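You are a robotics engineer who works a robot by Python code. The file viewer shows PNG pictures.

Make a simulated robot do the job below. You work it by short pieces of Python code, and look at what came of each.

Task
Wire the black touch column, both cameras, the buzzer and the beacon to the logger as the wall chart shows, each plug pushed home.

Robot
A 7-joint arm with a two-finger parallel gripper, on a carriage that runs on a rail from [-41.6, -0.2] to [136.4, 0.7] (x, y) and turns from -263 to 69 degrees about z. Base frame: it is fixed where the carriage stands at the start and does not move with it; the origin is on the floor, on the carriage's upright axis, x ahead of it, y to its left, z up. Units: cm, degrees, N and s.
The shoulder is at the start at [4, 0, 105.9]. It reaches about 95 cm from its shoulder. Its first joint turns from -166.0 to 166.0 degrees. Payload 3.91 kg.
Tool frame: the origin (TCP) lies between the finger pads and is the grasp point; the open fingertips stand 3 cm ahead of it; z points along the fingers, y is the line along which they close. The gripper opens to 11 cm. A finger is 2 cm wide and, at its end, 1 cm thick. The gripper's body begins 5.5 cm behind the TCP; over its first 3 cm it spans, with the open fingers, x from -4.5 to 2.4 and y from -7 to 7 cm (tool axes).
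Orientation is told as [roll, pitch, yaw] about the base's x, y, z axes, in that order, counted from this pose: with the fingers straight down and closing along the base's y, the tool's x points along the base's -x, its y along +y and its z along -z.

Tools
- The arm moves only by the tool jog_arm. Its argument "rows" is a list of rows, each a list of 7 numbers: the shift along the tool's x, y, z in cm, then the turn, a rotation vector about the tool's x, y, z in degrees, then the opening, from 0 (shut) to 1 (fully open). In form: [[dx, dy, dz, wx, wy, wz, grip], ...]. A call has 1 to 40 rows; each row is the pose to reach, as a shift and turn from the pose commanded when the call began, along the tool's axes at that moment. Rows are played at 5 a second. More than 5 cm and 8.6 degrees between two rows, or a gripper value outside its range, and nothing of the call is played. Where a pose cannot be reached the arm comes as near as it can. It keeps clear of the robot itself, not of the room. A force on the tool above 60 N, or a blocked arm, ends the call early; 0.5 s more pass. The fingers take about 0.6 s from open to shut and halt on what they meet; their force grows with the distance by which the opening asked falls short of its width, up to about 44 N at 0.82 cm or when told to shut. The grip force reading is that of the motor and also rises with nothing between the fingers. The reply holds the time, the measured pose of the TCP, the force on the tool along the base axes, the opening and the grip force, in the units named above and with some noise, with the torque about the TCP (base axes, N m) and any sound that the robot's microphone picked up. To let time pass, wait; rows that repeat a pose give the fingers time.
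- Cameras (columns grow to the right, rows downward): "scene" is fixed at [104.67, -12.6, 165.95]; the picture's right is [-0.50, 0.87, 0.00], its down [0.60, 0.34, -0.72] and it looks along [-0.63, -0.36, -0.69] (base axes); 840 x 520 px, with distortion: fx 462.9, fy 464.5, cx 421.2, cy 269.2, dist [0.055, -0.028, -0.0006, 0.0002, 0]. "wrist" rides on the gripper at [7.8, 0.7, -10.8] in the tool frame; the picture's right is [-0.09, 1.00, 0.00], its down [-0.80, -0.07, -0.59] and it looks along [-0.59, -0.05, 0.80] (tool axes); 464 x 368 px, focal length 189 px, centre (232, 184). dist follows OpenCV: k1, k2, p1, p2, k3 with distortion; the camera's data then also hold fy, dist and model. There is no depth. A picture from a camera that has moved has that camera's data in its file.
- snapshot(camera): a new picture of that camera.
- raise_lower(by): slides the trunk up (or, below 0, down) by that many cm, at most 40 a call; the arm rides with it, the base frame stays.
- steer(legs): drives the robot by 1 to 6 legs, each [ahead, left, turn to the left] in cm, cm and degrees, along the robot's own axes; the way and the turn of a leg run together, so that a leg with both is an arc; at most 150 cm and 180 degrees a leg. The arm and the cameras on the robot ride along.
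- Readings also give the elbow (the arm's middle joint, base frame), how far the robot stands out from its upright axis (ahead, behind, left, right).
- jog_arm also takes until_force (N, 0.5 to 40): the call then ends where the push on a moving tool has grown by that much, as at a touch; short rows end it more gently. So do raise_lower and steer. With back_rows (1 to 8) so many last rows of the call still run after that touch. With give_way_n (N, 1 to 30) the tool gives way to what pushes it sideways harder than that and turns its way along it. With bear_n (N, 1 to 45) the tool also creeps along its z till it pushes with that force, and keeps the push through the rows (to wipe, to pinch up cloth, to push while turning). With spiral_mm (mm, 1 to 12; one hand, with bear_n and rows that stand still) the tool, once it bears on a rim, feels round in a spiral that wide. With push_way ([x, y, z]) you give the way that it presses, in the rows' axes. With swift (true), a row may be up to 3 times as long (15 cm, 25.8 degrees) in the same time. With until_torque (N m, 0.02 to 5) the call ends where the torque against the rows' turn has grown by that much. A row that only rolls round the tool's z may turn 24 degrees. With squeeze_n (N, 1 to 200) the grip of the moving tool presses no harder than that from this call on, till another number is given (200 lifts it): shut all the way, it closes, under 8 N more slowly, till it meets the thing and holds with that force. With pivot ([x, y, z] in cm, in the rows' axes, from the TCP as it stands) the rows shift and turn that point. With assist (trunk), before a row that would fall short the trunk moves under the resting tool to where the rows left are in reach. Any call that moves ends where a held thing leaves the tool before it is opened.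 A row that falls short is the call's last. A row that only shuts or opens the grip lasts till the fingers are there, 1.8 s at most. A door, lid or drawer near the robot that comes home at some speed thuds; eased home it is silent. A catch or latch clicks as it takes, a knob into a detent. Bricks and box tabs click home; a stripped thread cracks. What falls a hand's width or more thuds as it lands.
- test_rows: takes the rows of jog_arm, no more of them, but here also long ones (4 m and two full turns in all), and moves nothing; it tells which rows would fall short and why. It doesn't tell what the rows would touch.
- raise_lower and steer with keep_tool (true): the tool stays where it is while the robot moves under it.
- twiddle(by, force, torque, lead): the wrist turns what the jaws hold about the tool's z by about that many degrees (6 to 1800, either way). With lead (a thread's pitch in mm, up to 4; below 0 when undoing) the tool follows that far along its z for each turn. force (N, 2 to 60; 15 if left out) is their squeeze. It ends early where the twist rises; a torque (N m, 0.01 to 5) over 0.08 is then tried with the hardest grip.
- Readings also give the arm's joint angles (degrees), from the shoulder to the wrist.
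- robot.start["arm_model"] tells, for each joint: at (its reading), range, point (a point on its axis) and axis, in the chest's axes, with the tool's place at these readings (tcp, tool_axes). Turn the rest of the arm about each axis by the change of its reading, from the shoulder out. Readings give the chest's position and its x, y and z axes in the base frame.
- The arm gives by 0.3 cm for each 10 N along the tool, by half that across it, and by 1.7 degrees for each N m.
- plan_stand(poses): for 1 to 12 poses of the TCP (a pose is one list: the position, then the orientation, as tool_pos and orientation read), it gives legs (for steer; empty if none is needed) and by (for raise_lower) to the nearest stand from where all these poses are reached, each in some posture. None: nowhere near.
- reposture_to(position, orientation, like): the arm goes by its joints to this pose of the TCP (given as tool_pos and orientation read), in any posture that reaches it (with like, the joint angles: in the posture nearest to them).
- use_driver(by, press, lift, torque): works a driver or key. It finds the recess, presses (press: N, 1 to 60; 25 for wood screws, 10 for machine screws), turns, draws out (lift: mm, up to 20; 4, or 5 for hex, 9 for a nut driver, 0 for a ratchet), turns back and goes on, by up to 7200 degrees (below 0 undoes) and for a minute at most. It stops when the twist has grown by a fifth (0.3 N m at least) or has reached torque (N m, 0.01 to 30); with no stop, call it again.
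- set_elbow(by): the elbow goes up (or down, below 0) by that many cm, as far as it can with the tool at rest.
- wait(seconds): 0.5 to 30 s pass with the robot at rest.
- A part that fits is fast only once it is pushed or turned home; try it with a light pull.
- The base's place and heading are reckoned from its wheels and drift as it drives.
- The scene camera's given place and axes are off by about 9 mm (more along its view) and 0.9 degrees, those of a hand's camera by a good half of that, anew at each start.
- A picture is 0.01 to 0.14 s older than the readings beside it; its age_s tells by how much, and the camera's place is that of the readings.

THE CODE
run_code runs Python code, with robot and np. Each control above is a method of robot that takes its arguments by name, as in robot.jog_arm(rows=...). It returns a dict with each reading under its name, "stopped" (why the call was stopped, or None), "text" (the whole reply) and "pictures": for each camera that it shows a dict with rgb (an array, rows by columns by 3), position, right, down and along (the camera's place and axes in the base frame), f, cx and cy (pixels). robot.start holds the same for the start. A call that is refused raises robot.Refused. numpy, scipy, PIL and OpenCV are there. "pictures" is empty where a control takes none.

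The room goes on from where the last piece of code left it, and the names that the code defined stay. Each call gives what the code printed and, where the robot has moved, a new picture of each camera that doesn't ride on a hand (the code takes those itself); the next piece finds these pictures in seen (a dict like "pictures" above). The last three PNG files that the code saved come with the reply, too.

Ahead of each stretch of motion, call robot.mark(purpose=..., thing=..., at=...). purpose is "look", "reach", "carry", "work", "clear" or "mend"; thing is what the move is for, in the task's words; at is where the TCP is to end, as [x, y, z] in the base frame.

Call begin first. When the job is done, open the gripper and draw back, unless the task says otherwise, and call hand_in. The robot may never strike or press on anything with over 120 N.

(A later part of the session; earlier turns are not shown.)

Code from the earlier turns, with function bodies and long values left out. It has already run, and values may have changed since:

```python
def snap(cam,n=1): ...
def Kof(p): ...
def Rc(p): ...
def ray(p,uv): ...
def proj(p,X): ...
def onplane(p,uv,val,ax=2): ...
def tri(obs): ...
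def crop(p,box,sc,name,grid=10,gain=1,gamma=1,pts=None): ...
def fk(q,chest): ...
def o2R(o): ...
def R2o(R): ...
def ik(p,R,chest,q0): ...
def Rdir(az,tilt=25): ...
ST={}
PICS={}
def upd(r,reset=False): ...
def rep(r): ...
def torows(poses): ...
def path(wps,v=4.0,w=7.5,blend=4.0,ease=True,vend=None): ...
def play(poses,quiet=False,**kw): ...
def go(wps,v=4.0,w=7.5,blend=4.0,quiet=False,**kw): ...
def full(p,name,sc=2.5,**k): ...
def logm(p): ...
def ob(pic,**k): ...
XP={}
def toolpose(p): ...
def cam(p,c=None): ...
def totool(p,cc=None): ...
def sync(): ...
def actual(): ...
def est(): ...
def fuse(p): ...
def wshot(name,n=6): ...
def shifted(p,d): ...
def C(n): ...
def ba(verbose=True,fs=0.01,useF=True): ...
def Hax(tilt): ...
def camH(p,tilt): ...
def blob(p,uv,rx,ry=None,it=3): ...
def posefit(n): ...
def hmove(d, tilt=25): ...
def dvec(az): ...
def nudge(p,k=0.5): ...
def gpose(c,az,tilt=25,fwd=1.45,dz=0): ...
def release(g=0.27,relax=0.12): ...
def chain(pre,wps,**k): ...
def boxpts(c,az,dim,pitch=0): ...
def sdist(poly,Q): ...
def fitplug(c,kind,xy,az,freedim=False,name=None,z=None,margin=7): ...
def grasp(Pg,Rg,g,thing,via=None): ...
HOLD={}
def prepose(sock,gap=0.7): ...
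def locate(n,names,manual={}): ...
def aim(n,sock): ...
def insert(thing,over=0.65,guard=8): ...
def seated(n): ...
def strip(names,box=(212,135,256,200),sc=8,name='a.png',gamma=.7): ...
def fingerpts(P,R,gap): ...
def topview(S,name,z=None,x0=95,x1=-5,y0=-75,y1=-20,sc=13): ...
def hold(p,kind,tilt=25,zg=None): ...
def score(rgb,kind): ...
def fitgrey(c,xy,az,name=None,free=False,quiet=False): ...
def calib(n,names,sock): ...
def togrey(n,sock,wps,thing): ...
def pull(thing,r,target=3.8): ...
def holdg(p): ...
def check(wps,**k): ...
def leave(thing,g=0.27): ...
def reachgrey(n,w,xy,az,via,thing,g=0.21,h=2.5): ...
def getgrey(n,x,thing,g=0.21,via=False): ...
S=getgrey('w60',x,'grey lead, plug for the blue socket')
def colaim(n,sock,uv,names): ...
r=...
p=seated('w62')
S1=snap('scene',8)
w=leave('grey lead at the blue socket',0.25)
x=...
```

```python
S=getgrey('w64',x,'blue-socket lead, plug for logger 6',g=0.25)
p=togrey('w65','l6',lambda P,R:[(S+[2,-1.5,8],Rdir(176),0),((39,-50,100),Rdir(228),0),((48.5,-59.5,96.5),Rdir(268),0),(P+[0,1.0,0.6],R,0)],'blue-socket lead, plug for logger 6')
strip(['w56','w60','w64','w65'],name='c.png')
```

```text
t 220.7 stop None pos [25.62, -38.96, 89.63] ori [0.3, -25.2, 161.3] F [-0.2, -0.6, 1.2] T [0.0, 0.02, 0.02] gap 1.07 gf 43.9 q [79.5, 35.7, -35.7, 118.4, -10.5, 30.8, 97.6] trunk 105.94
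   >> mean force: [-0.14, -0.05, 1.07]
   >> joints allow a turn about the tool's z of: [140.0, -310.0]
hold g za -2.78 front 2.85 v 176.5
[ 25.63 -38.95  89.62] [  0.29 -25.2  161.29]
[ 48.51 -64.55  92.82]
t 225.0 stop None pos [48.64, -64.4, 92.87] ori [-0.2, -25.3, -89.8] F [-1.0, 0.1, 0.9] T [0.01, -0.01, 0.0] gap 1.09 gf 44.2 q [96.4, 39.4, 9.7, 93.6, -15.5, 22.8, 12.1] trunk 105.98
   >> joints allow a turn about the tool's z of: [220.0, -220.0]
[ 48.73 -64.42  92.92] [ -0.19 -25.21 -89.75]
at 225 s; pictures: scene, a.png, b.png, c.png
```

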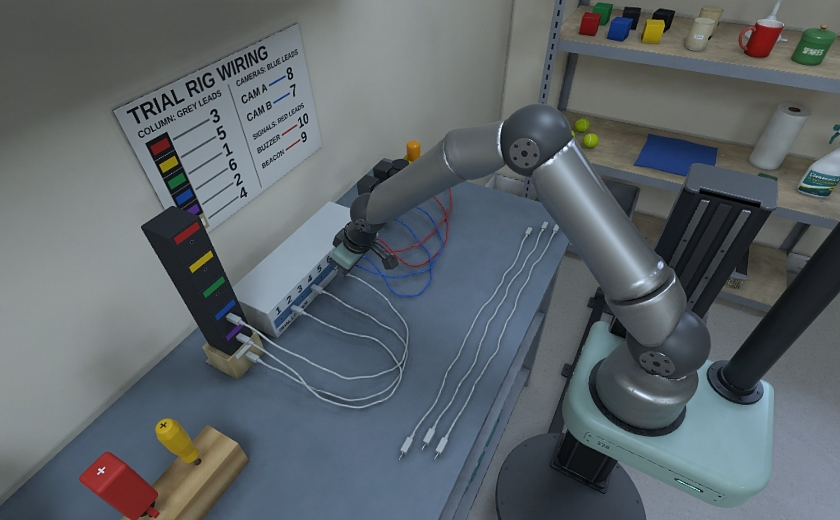

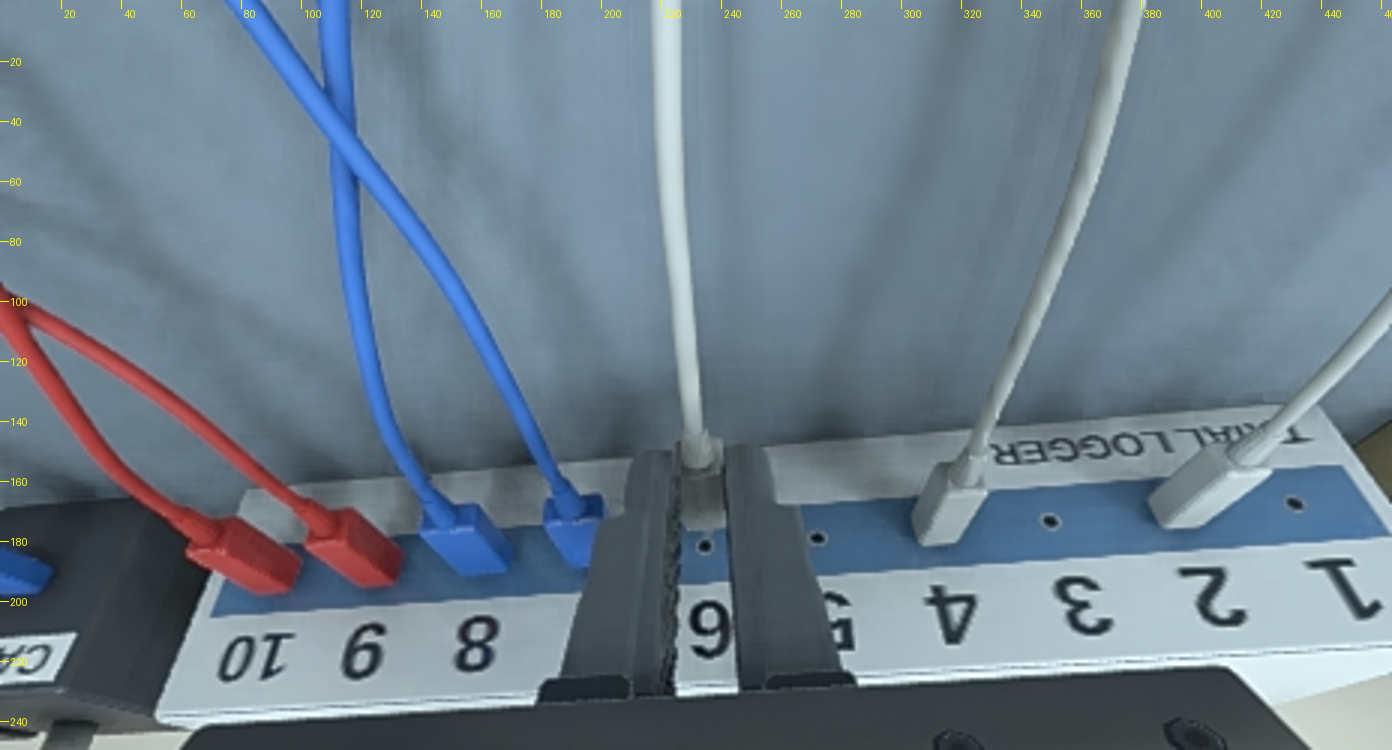

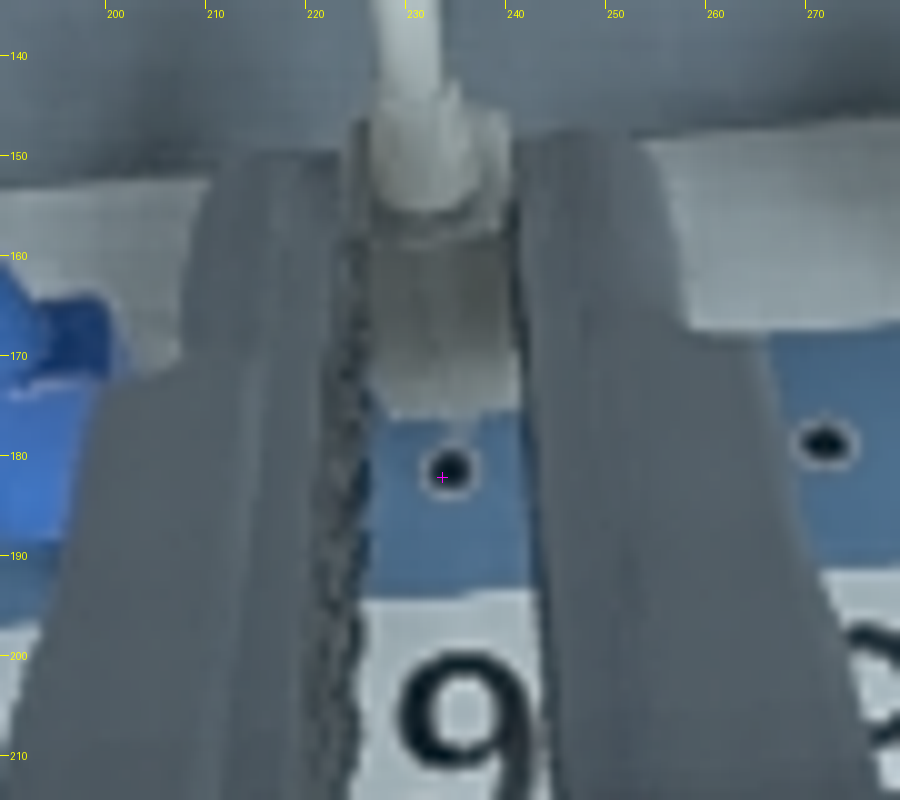

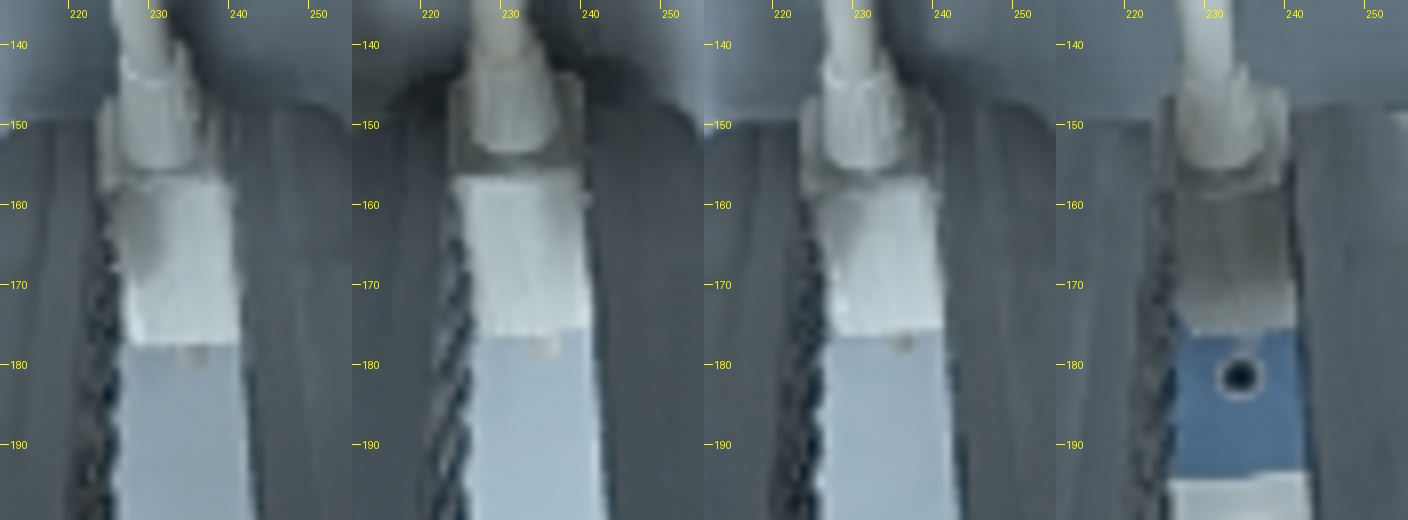

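```python
for n in ('w52','w56','w60','w64'):
    a=PICS[n]['rgb'][174:185,234:238];print(n,(a[...,2]-a[...,0]).mean(1).round(0))
HOLD.update(za=-2.89,front=3.0,lat=0.01)
locate('w65',['l3','l1'],dict(l6=(234.5,181.5),l5=(272.1,178.8)));aim('w65','l6')
r=insert('blue-socket lead, plug into logger 6',guard=10)
if 'snap' in r['text']: r=pull('blue-socket lead at logger 6',r,3.2)
p=seated('w66');print(p['P']-PICS['w65']['P'])
calib('w66',['l3'],'l6')
S1=snap('scene',8);topview(S1,'a.png')
```

```text
w52 [26. 26. 25. 23. 19. 18. 22. 31. 40. 44. 45.]
w56 [27. 27. 26. 23. 19. 17. 20. 28. 35. 38. 38.]
w60 [26. 24. 21. 18. 19. 27. 38. 45. 47. 46. 46.]
w64 [29. 27. 24. 23. 28. 37. 42. 44. 44. 44. 44.]
locate [-0.06  0.04  0.09 -0.01 -0.02  0.01] {'l3': (array([349.6, 173.3]), array([0.1, 0.1])), 'l1': (array([431.1, 167.4]), array([ 0.1, -0. ])), 'l6': (array([234.5, 181.5]), array([-0.2,  0. ])), 'l5': (array([272.1, 178.8]), array([-0.2,  0. ]))}
socket in plug axes [ 5.1  -0.15 -2.99] left -0.16 up -0.1 travel 2.1
t 229.0 stop None pos [48.45, -66.61, 92.93] ori [0.3, -24.0, -90.1] F [3.0, 18.4, 3.1] T [0.29, -0.07, 0.11] gap 1.09 gf 44.3 q [97.1, 42.9, 10.8, 87.0, -14.5, 27.3, 10.4] trunk 105.88
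   >> joints allow a turn about the tool's z of: [210.0, -220.0]
   >> heard: snap
t 230.1 stop None pos [48.42, -66.57, 92.9] ori [0.3, -25.3, -90.1] F [2.0, -3.5, -1.1] T [-0.13, -0.06, 0.06] gap 1.09 gf 43.9 q [96.7, 42.1, 10.2, 88.6, -14.7, 24.9, 10.9] trunk 105.9
   >> mean force: [1.61, -3.21, -0.78]
   >> joints allow a turn about the tool's z of: [220.0, -220.0]
[-0.25 -2.14 -0.02]
locate [ 0.02  0.01  0.01  0.   -0.    0.  ] {'l3': (array([364.8, 159.3]), array([ 0., -0.]))}
w66 l6 socket in plug axes when seated [ 2.93 -0.   -2.88]
at 230 s; pictures: scene, b.png, a.png
```

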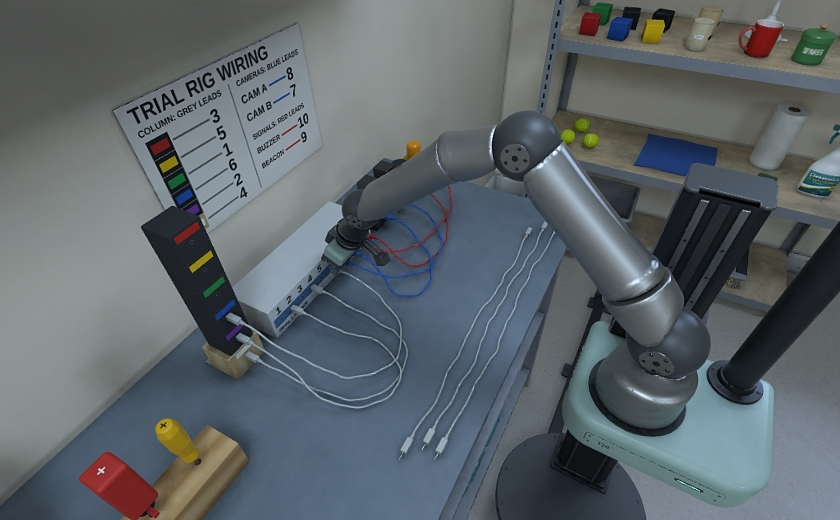

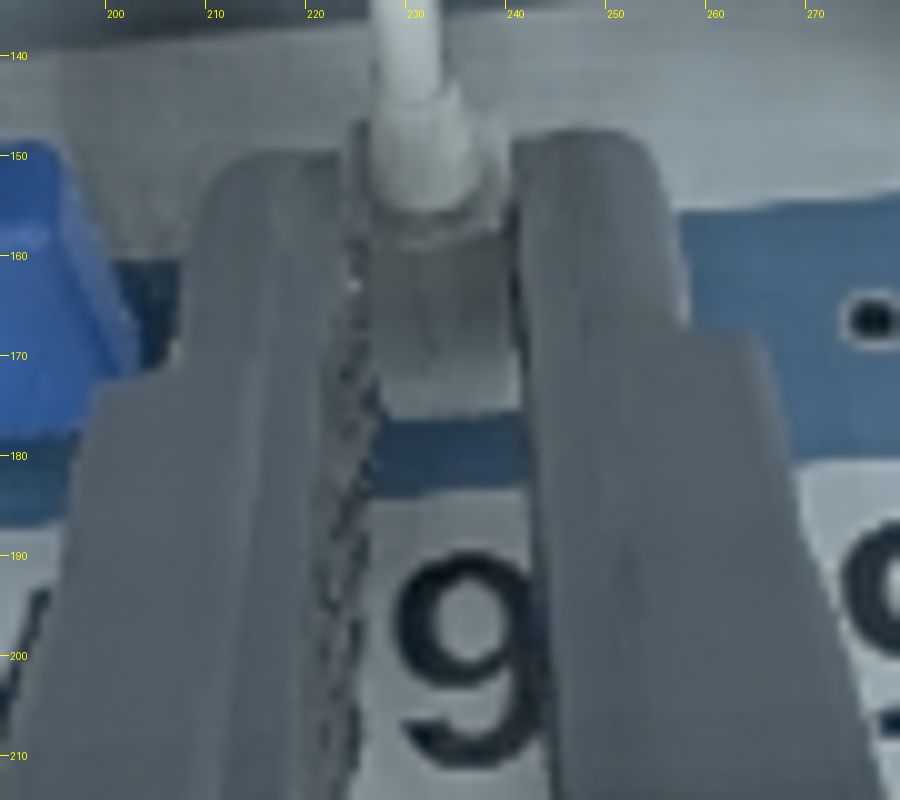

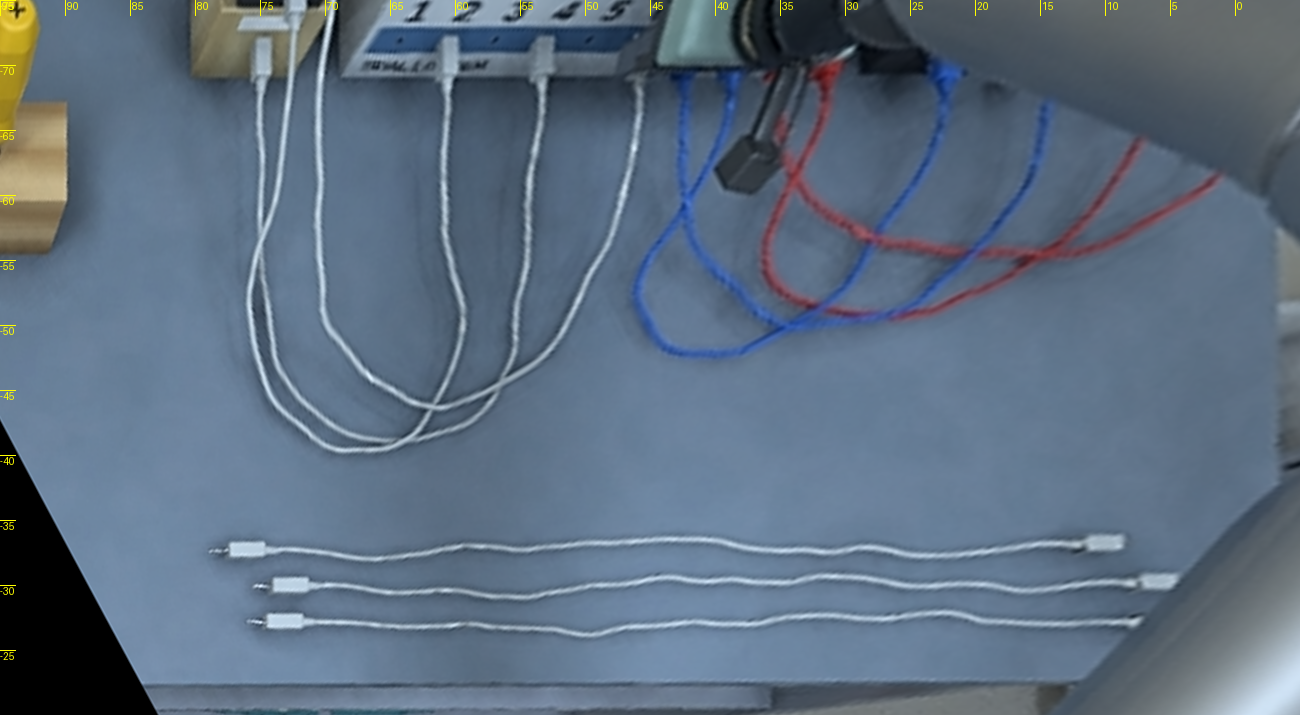

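```python
w=leave('blue-socket lead at logger 6',0.2)
x=reachgrey('w67',(w[0]+[0,1.5,1.5],w[1],w[2]),(76.2,-32.5),361,[((68,-38,98),Rdir(342))],'grey lead, plug for the green socket',g=0.19)
```

```text
17 every row is in reach
t 234.6 stop None pos [74.4, -32.38, 91.84] ori [-0.1, -24.8, 0.9] F [-0.8, -0.2, -0.6] T [-0.01, -0.02, 0.0] gap 2.17 gf 0.1 q [110.6, 32.2, 57.1, 131.7, -16.3, 17.6, -47.2] trunk 105.82
   >> joints allow a turn about the tool's z of: [290.0, -170.0]
cmd offset [-0.01  0.13  0.07] [-0.12  0.27 -0.14]
grey fit [ 76.1  -32.63 360.55] rms 0.143
at 235 s; pictures: scene, a.png, b.png
```

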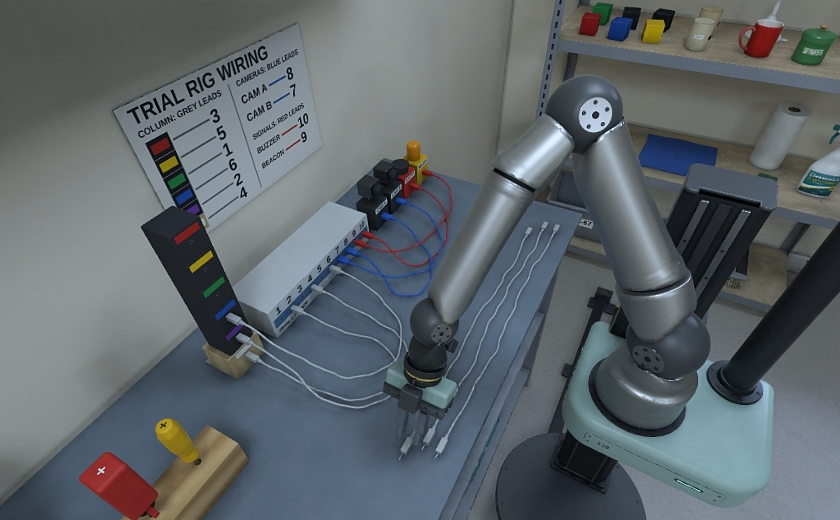

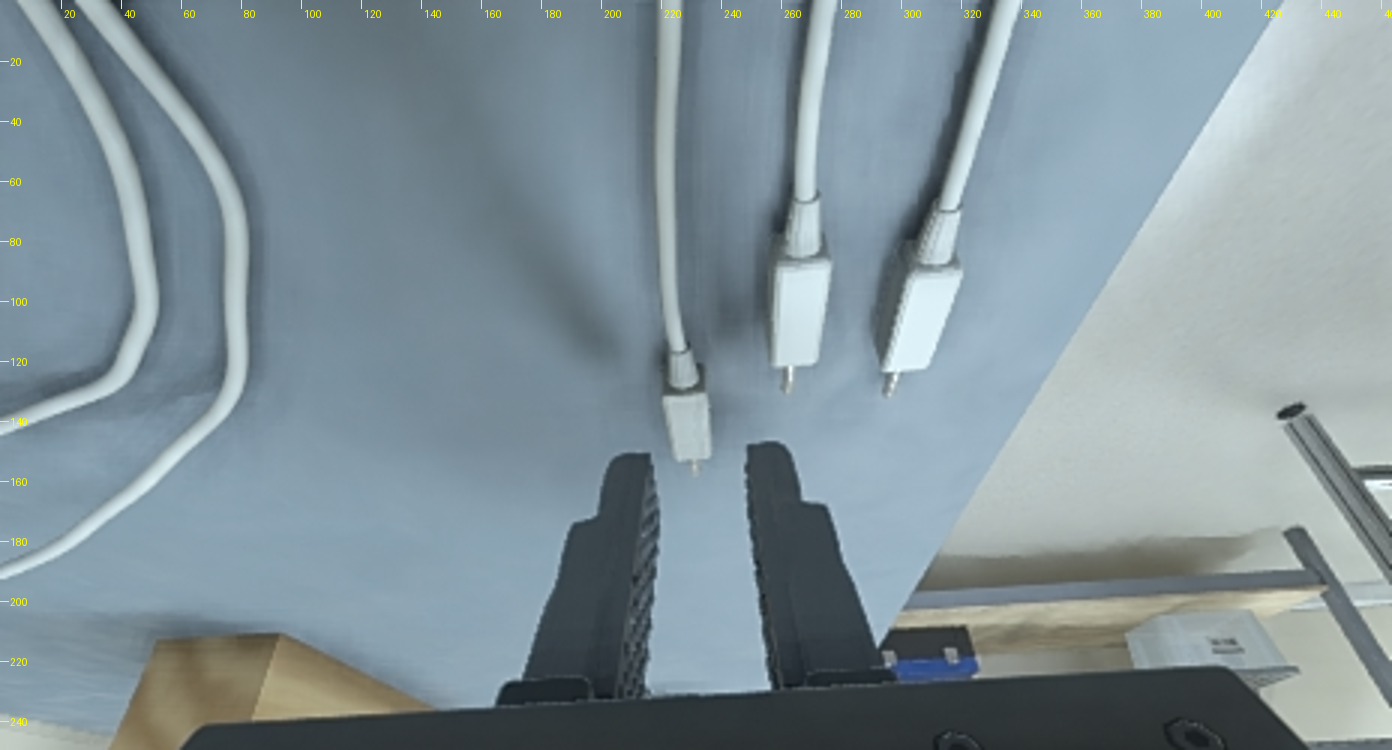

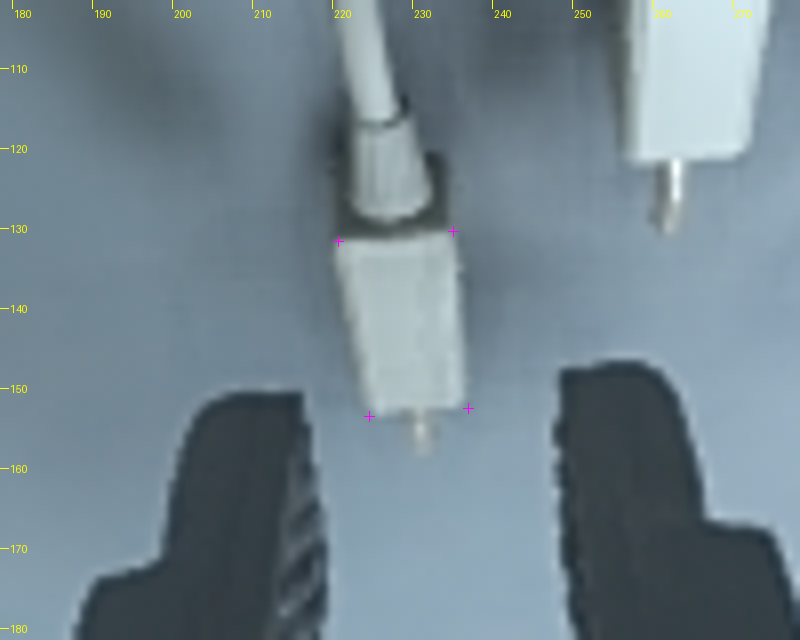

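```python
x[0]-=0.1
S=getgrey('w68',x,'grey lead, plug for the green socket',g=0.19)
XP['cg']=XP['cb']+[0,0,6]
p=togrey('w69','cg',lambda P,R:[(S+[0,-3,13],Rdir(350),0),((76,-58,P[2]+.5),Rdir(275),0)],'grey lead, plug for the green socket')
strip(['w52','w60','w68','w69'],name='c.png')
```

```text
t 237.1 stop None pos [74.49, -32.71, 89.31] ori [0.0, -25.1, 0.8] F [-0.3, -0.2, 0.7] T [0.0, 0.02, -0.01] gap 1.08 gf 44.5 q [106.4, 35.2, 51.6, 131.4, -18.5, 14.0, -46.9] trunk 105.82
   >> mean force: [0.23, 0.14, 0.05]
   >> joints allow a turn about the tool's z of: [300.0, -170.0]
hold g za -2.65 front 2.93 v 178.3
[ 74.53 -32.73  89.36] [ -0.01 -25.05   0.78]
[ 76.26 -64.4  110.65]
t 241.2 stop None pos [76.32, -64.53, 110.45] ori [0.2, -25.2, -90.0] F [-0.5, -0.4, 1.0] T [-0.02, 0.02, 0.0] gap 1.08 gf 44.2 q [73.2, 39.1, 18.0, 64.9, -27.4, 57.0, 39.2] trunk 105.82
   >> joints allow a turn about the tool's z of: [170.0, -220.0]
[ 76.32 -64.46 110.48] [  0.18 -25.2  -90.  ]
at 241 s; pictures: scene, a.png, b.png, c.png
```

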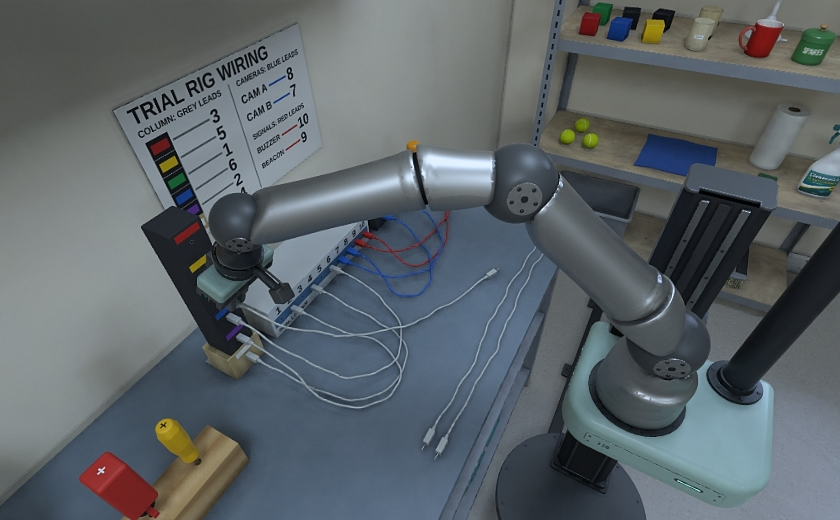

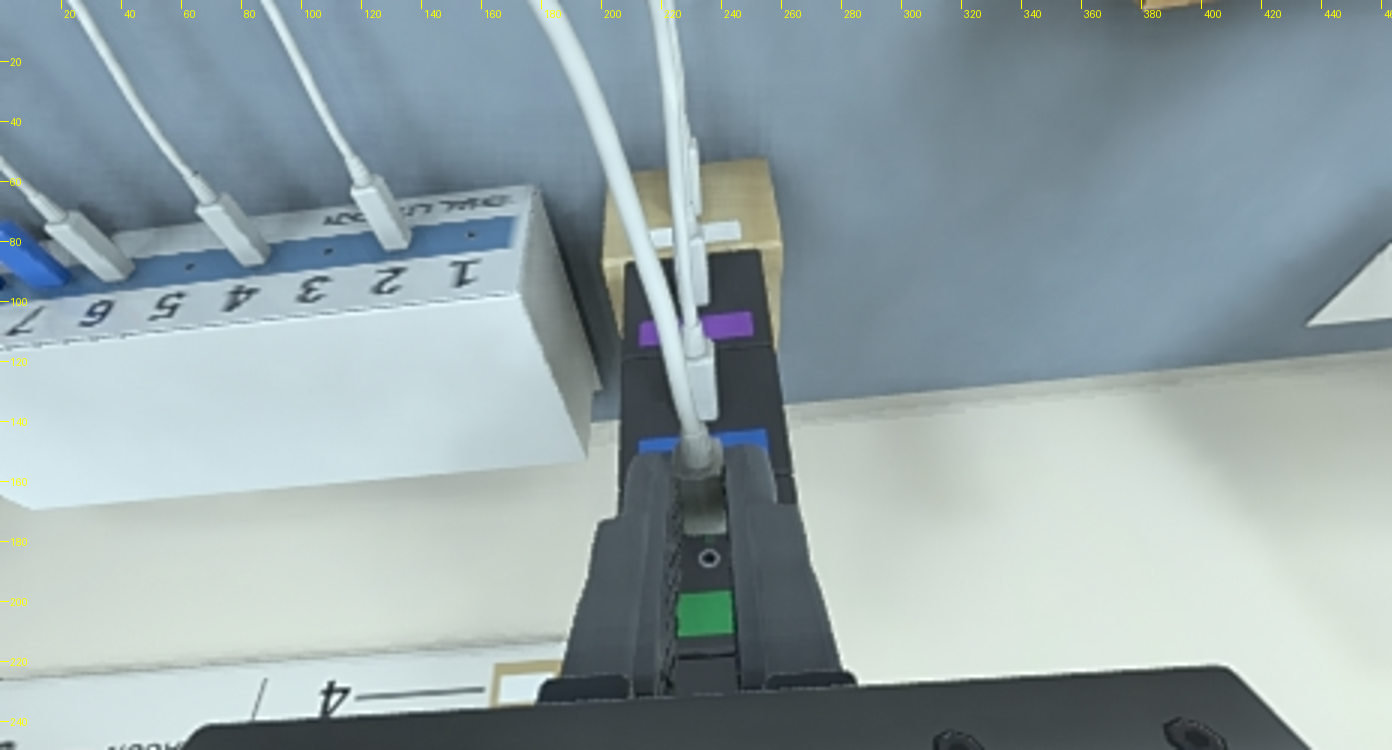

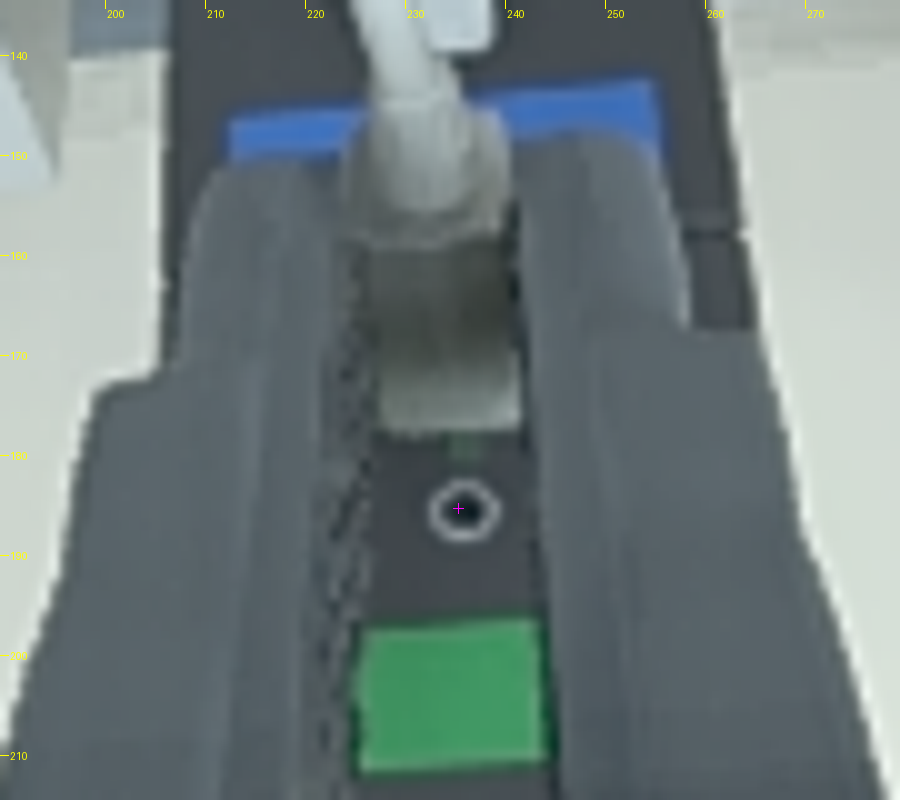

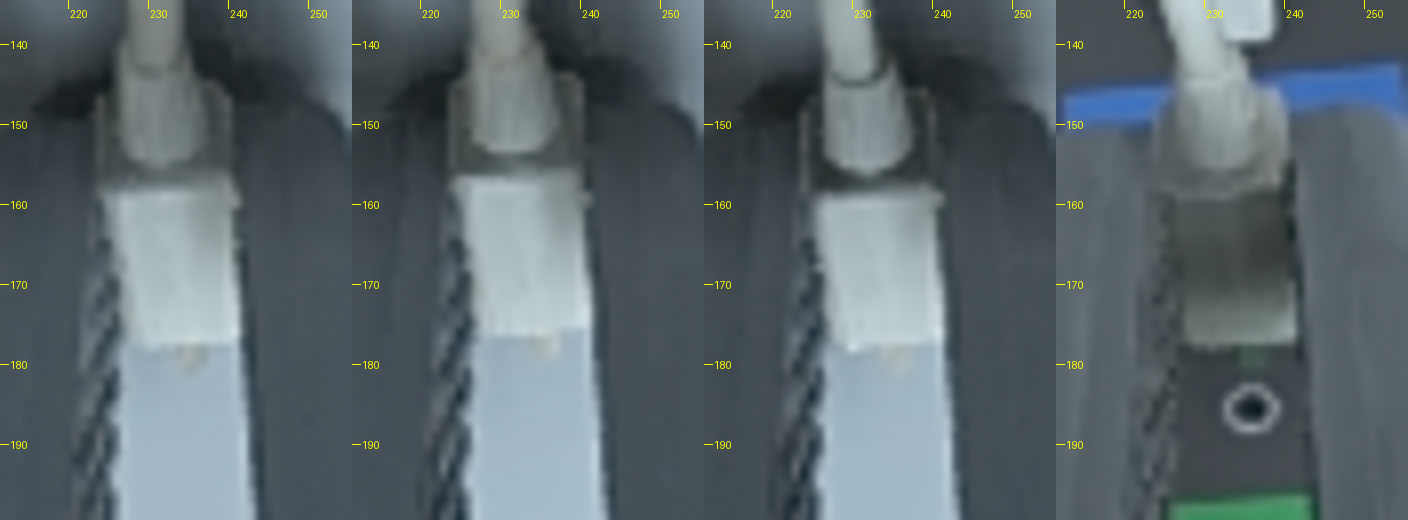

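```python
HOLD.update(za=-2.66,front=2.92,lat=0.02)
def blob4(n,names): return {k:blob(PICS[n],proj(C(n),XP[k]),3) for k in names}
def colaim(n,sock,uv,names):
    locate(n,[],blob4(n,names));c=C(n);X=onplane(c,uv,-69.43,1);print(sock,'seen',X,'expected',XP[sock]);XP[sock]=X;ob(n,**{sock:uv});aim(n,sock)
colaim('w69','cg',(236.0,185.6),['l1','l3','l5'])
r=insert('grey lead, plug into the green socket',guard=10,over=0.6)
if 'snap' in r['text']: r=pull('grey lead at the green socket',r,2.0)
p=seated('w70');print(p['P']-PICS['w69']['P'])
S1=snap('scene',8);topview(S1,'a.png')
```

```text
locate [-0.03  0.07 -0.01  0.03  0.01 -0.03] {'l1': (array([156.6,  77.7]), array([ 0., -0.])), 'l3': (array([108.9,  83.3]), array([-0. , -0.1])), 'l5': (array([62.8, 88.4]), array([-0.1, -0. ]))}
cg seen [ 76.27 -69.43 107.98] expected [ 76.26 -69.43 108.  ]
socket in plug axes [ 5.04 -0.03 -2.51] left -0.05 up 0.15 travel 2.12
t 245.3 stop None pos [76.34, -66.54, 110.74] ori [-0.4, -23.7, -90.1] F [-5.4, 20.2, -0.4] T [0.44, 0.15, -0.13] gap 1.08 gf 44.0 q [73.4, 44.5, 19.6, 55.1, -27.9, 63.0, 36.6] trunk 105.95
   >> joints allow a turn about the tool's z of: [150.0, -220.0]
   >> heard: snap
t 246.4 stop None pos [76.29, -66.51, 110.67] ori [0.0, -24.8, -89.9] F [1.8, -2.9, -2.5] T [-0.01, 0.04, 0.02] gap 1.08 gf 43.9 q [73.6, 43.1, 19.3, 57.8, -28.2, 60.6, 37.4] trunk 106.02
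   >> mean force: [-0.1, -2.05, -2.21]
   >> joints allow a turn about the tool's z of: [160.0, -220.0]
[-0.03 -2.01  0.21]
at 246 s; pictures: scene, b.png, a.png
```

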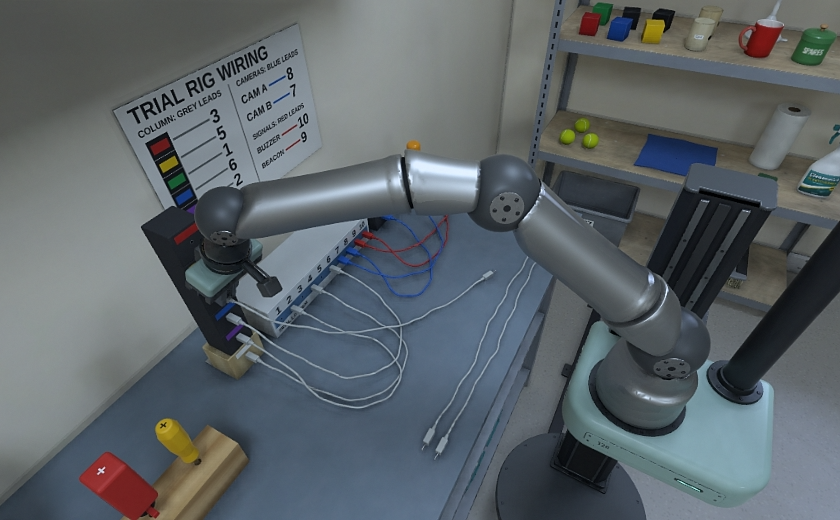

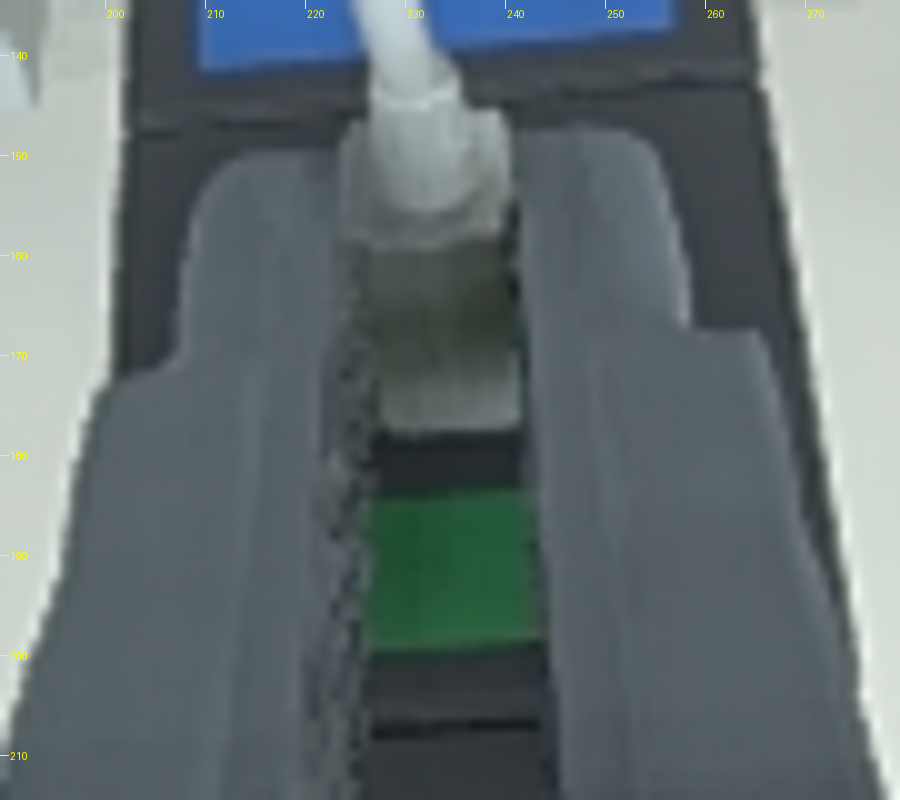

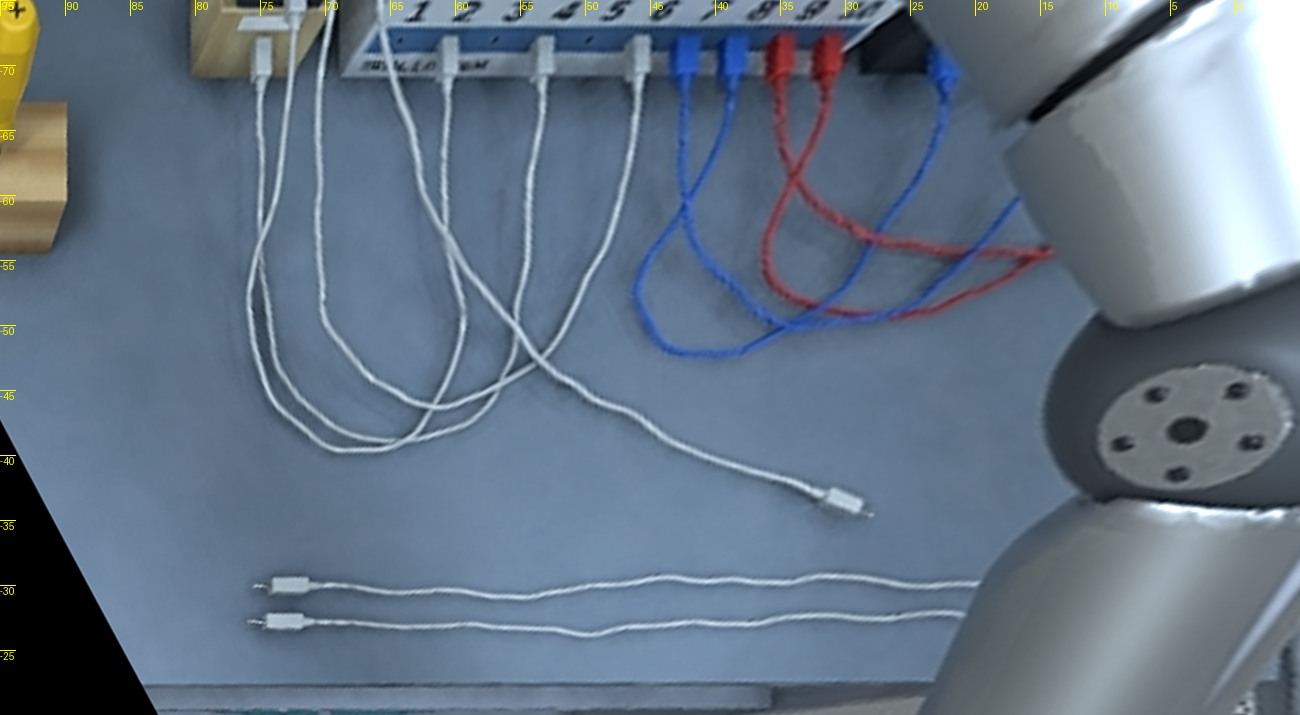

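```python
w=leave('grey lead at the green socket',0.25)
x=reachgrey('w71',(w[0]+[0,2,0.5],w[1],w[2]),(30.2,-36.3),157,[((42,-42,103),Rdir(190))],'green lead, plug for logger 1',g=0.25,h=3)
```

```text
19 every row is in reach
t 251.7 stop None pos [32.04, -36.9, 92.12] ori [0.0, -24.9, 157.0] F [0.7, -0.2, 0.7] T [0.02, 0.0, -0.01] gap 2.77 gf 0.1 q [89.5, 24.8, -14.1, 123.3, -29.2, 40.9, 123.6] trunk 106.0
   >> joints allow a turn about the tool's z of: [130.0, -310.0]
cmd offset [ 0.2   0.03 -0.21] [-0.07 -0.12  0.05]
grey fit [ 30.41 -36.27 157.58] rms 0.138
at 252 s; pictures: scene, a.png, b.png
```

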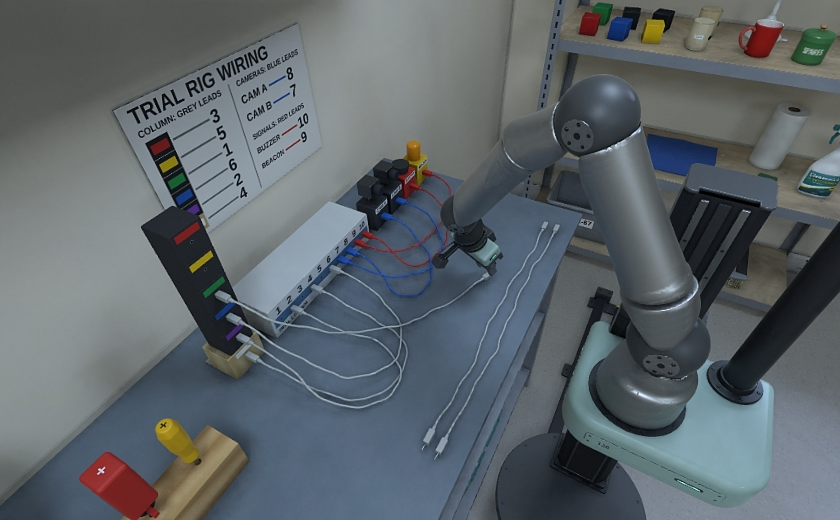

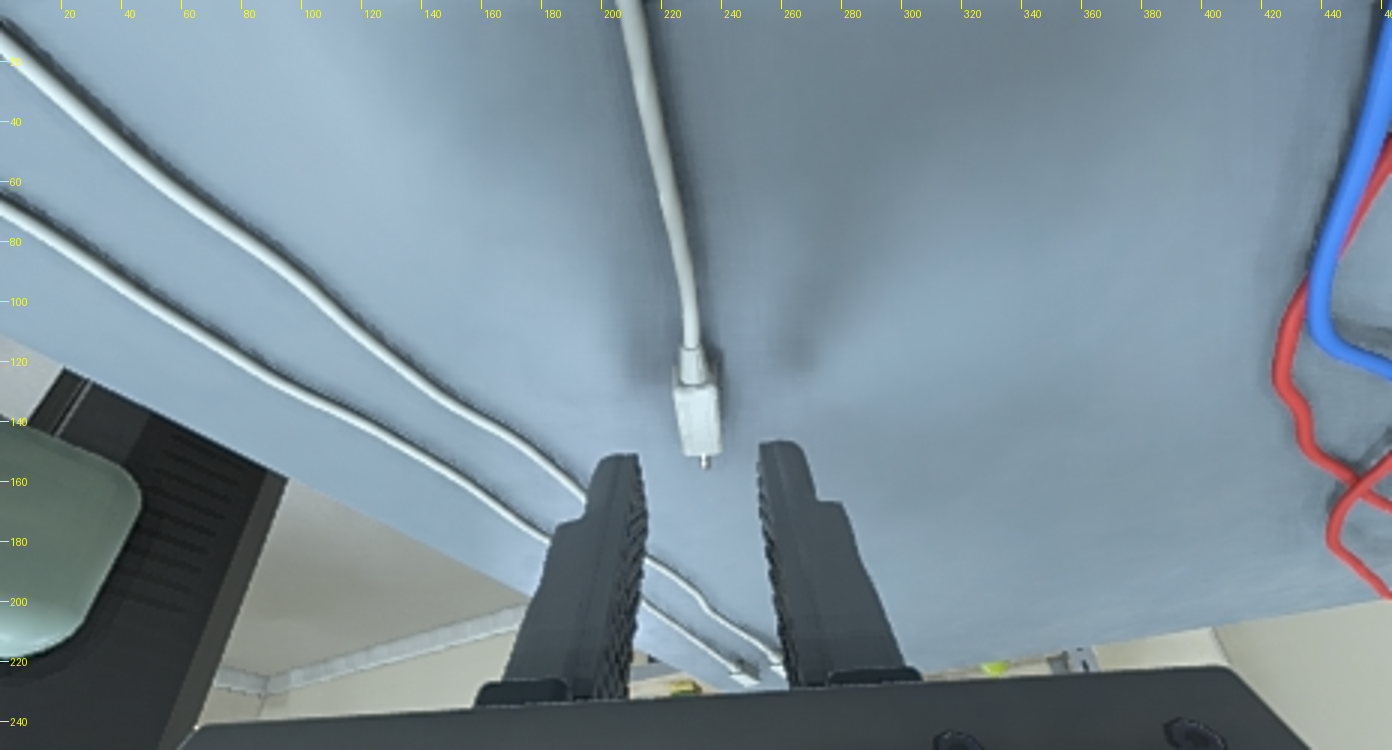

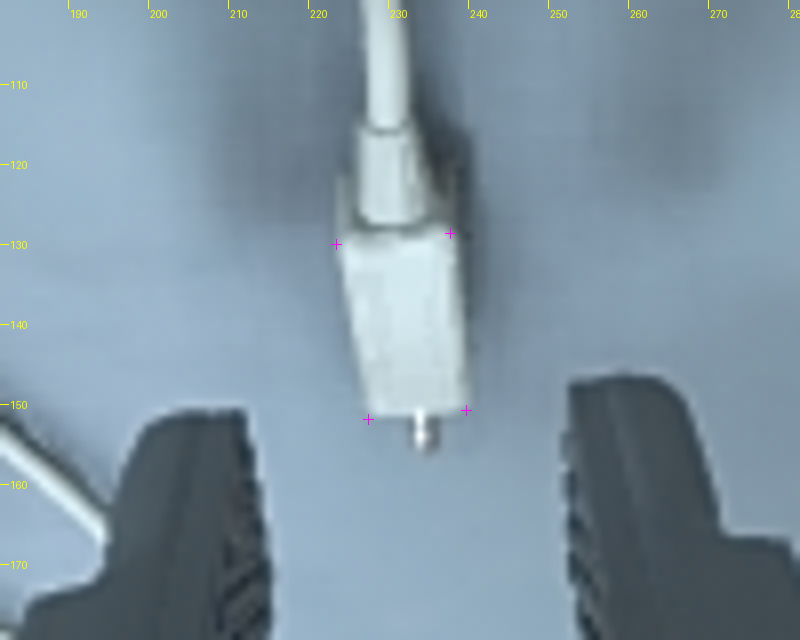

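```python
S=getgrey('w72',x,'green lead, plug for logger 1',g=0.25)
p=togrey('w73','l1',lambda P,R:[(S+[2,-1.5,8],Rdir(170),0),((48,-51,101),Rdir(232),0),((64.5,-60.5,97.5),Rdir(268),0),(P+[0,1.0,0.6],R,0)],'green lead, plug for logger 1')
strip(['w56','w64','w72','w73'],name='c.png')
```

```text
t 254.1 stop None pos [31.6, -37.0, 89.27] ori [0.0, -24.9, 157.5] F [-0.4, 0.1, -0.1] T [-0.03, -0.03, 0.0] gap 1.09 gf 43.9 q [89.0, 28.7, -15.2, 123.8, -30.1, 36.4, 125.0] trunk 106.0
   >> mean force: [-0.23, -0.02, 0.0]
   >> joints allow a turn about the tool's z of: [130.0, -290.0]
hold g za -2.62 front 2.88 v 178.4
[ 31.63 -36.99  89.3 ] [  0.06 -24.82 157.5 ]
[ 66.01 -64.44  92.66]
t 258.4 stop None pos [66.08, -64.78, 92.73] ori [-0.1, -25.3, -90.0] F [0.3, 0.6, 0.2] T [-0.02, -0.01, -0.04] gap 1.09 gf 43.9 q [84.3, 44.2, 18.1, 86.5, -39.0, 31.5, 46.0] trunk 105.96
   >> joints allow a turn about the tool's z of: [190.0, -230.0]
[ 66.08 -64.72  92.75] [ -0.05 -25.27 -89.99]
at 258 s; pictures: scene, a.png, b.png, c.png
```

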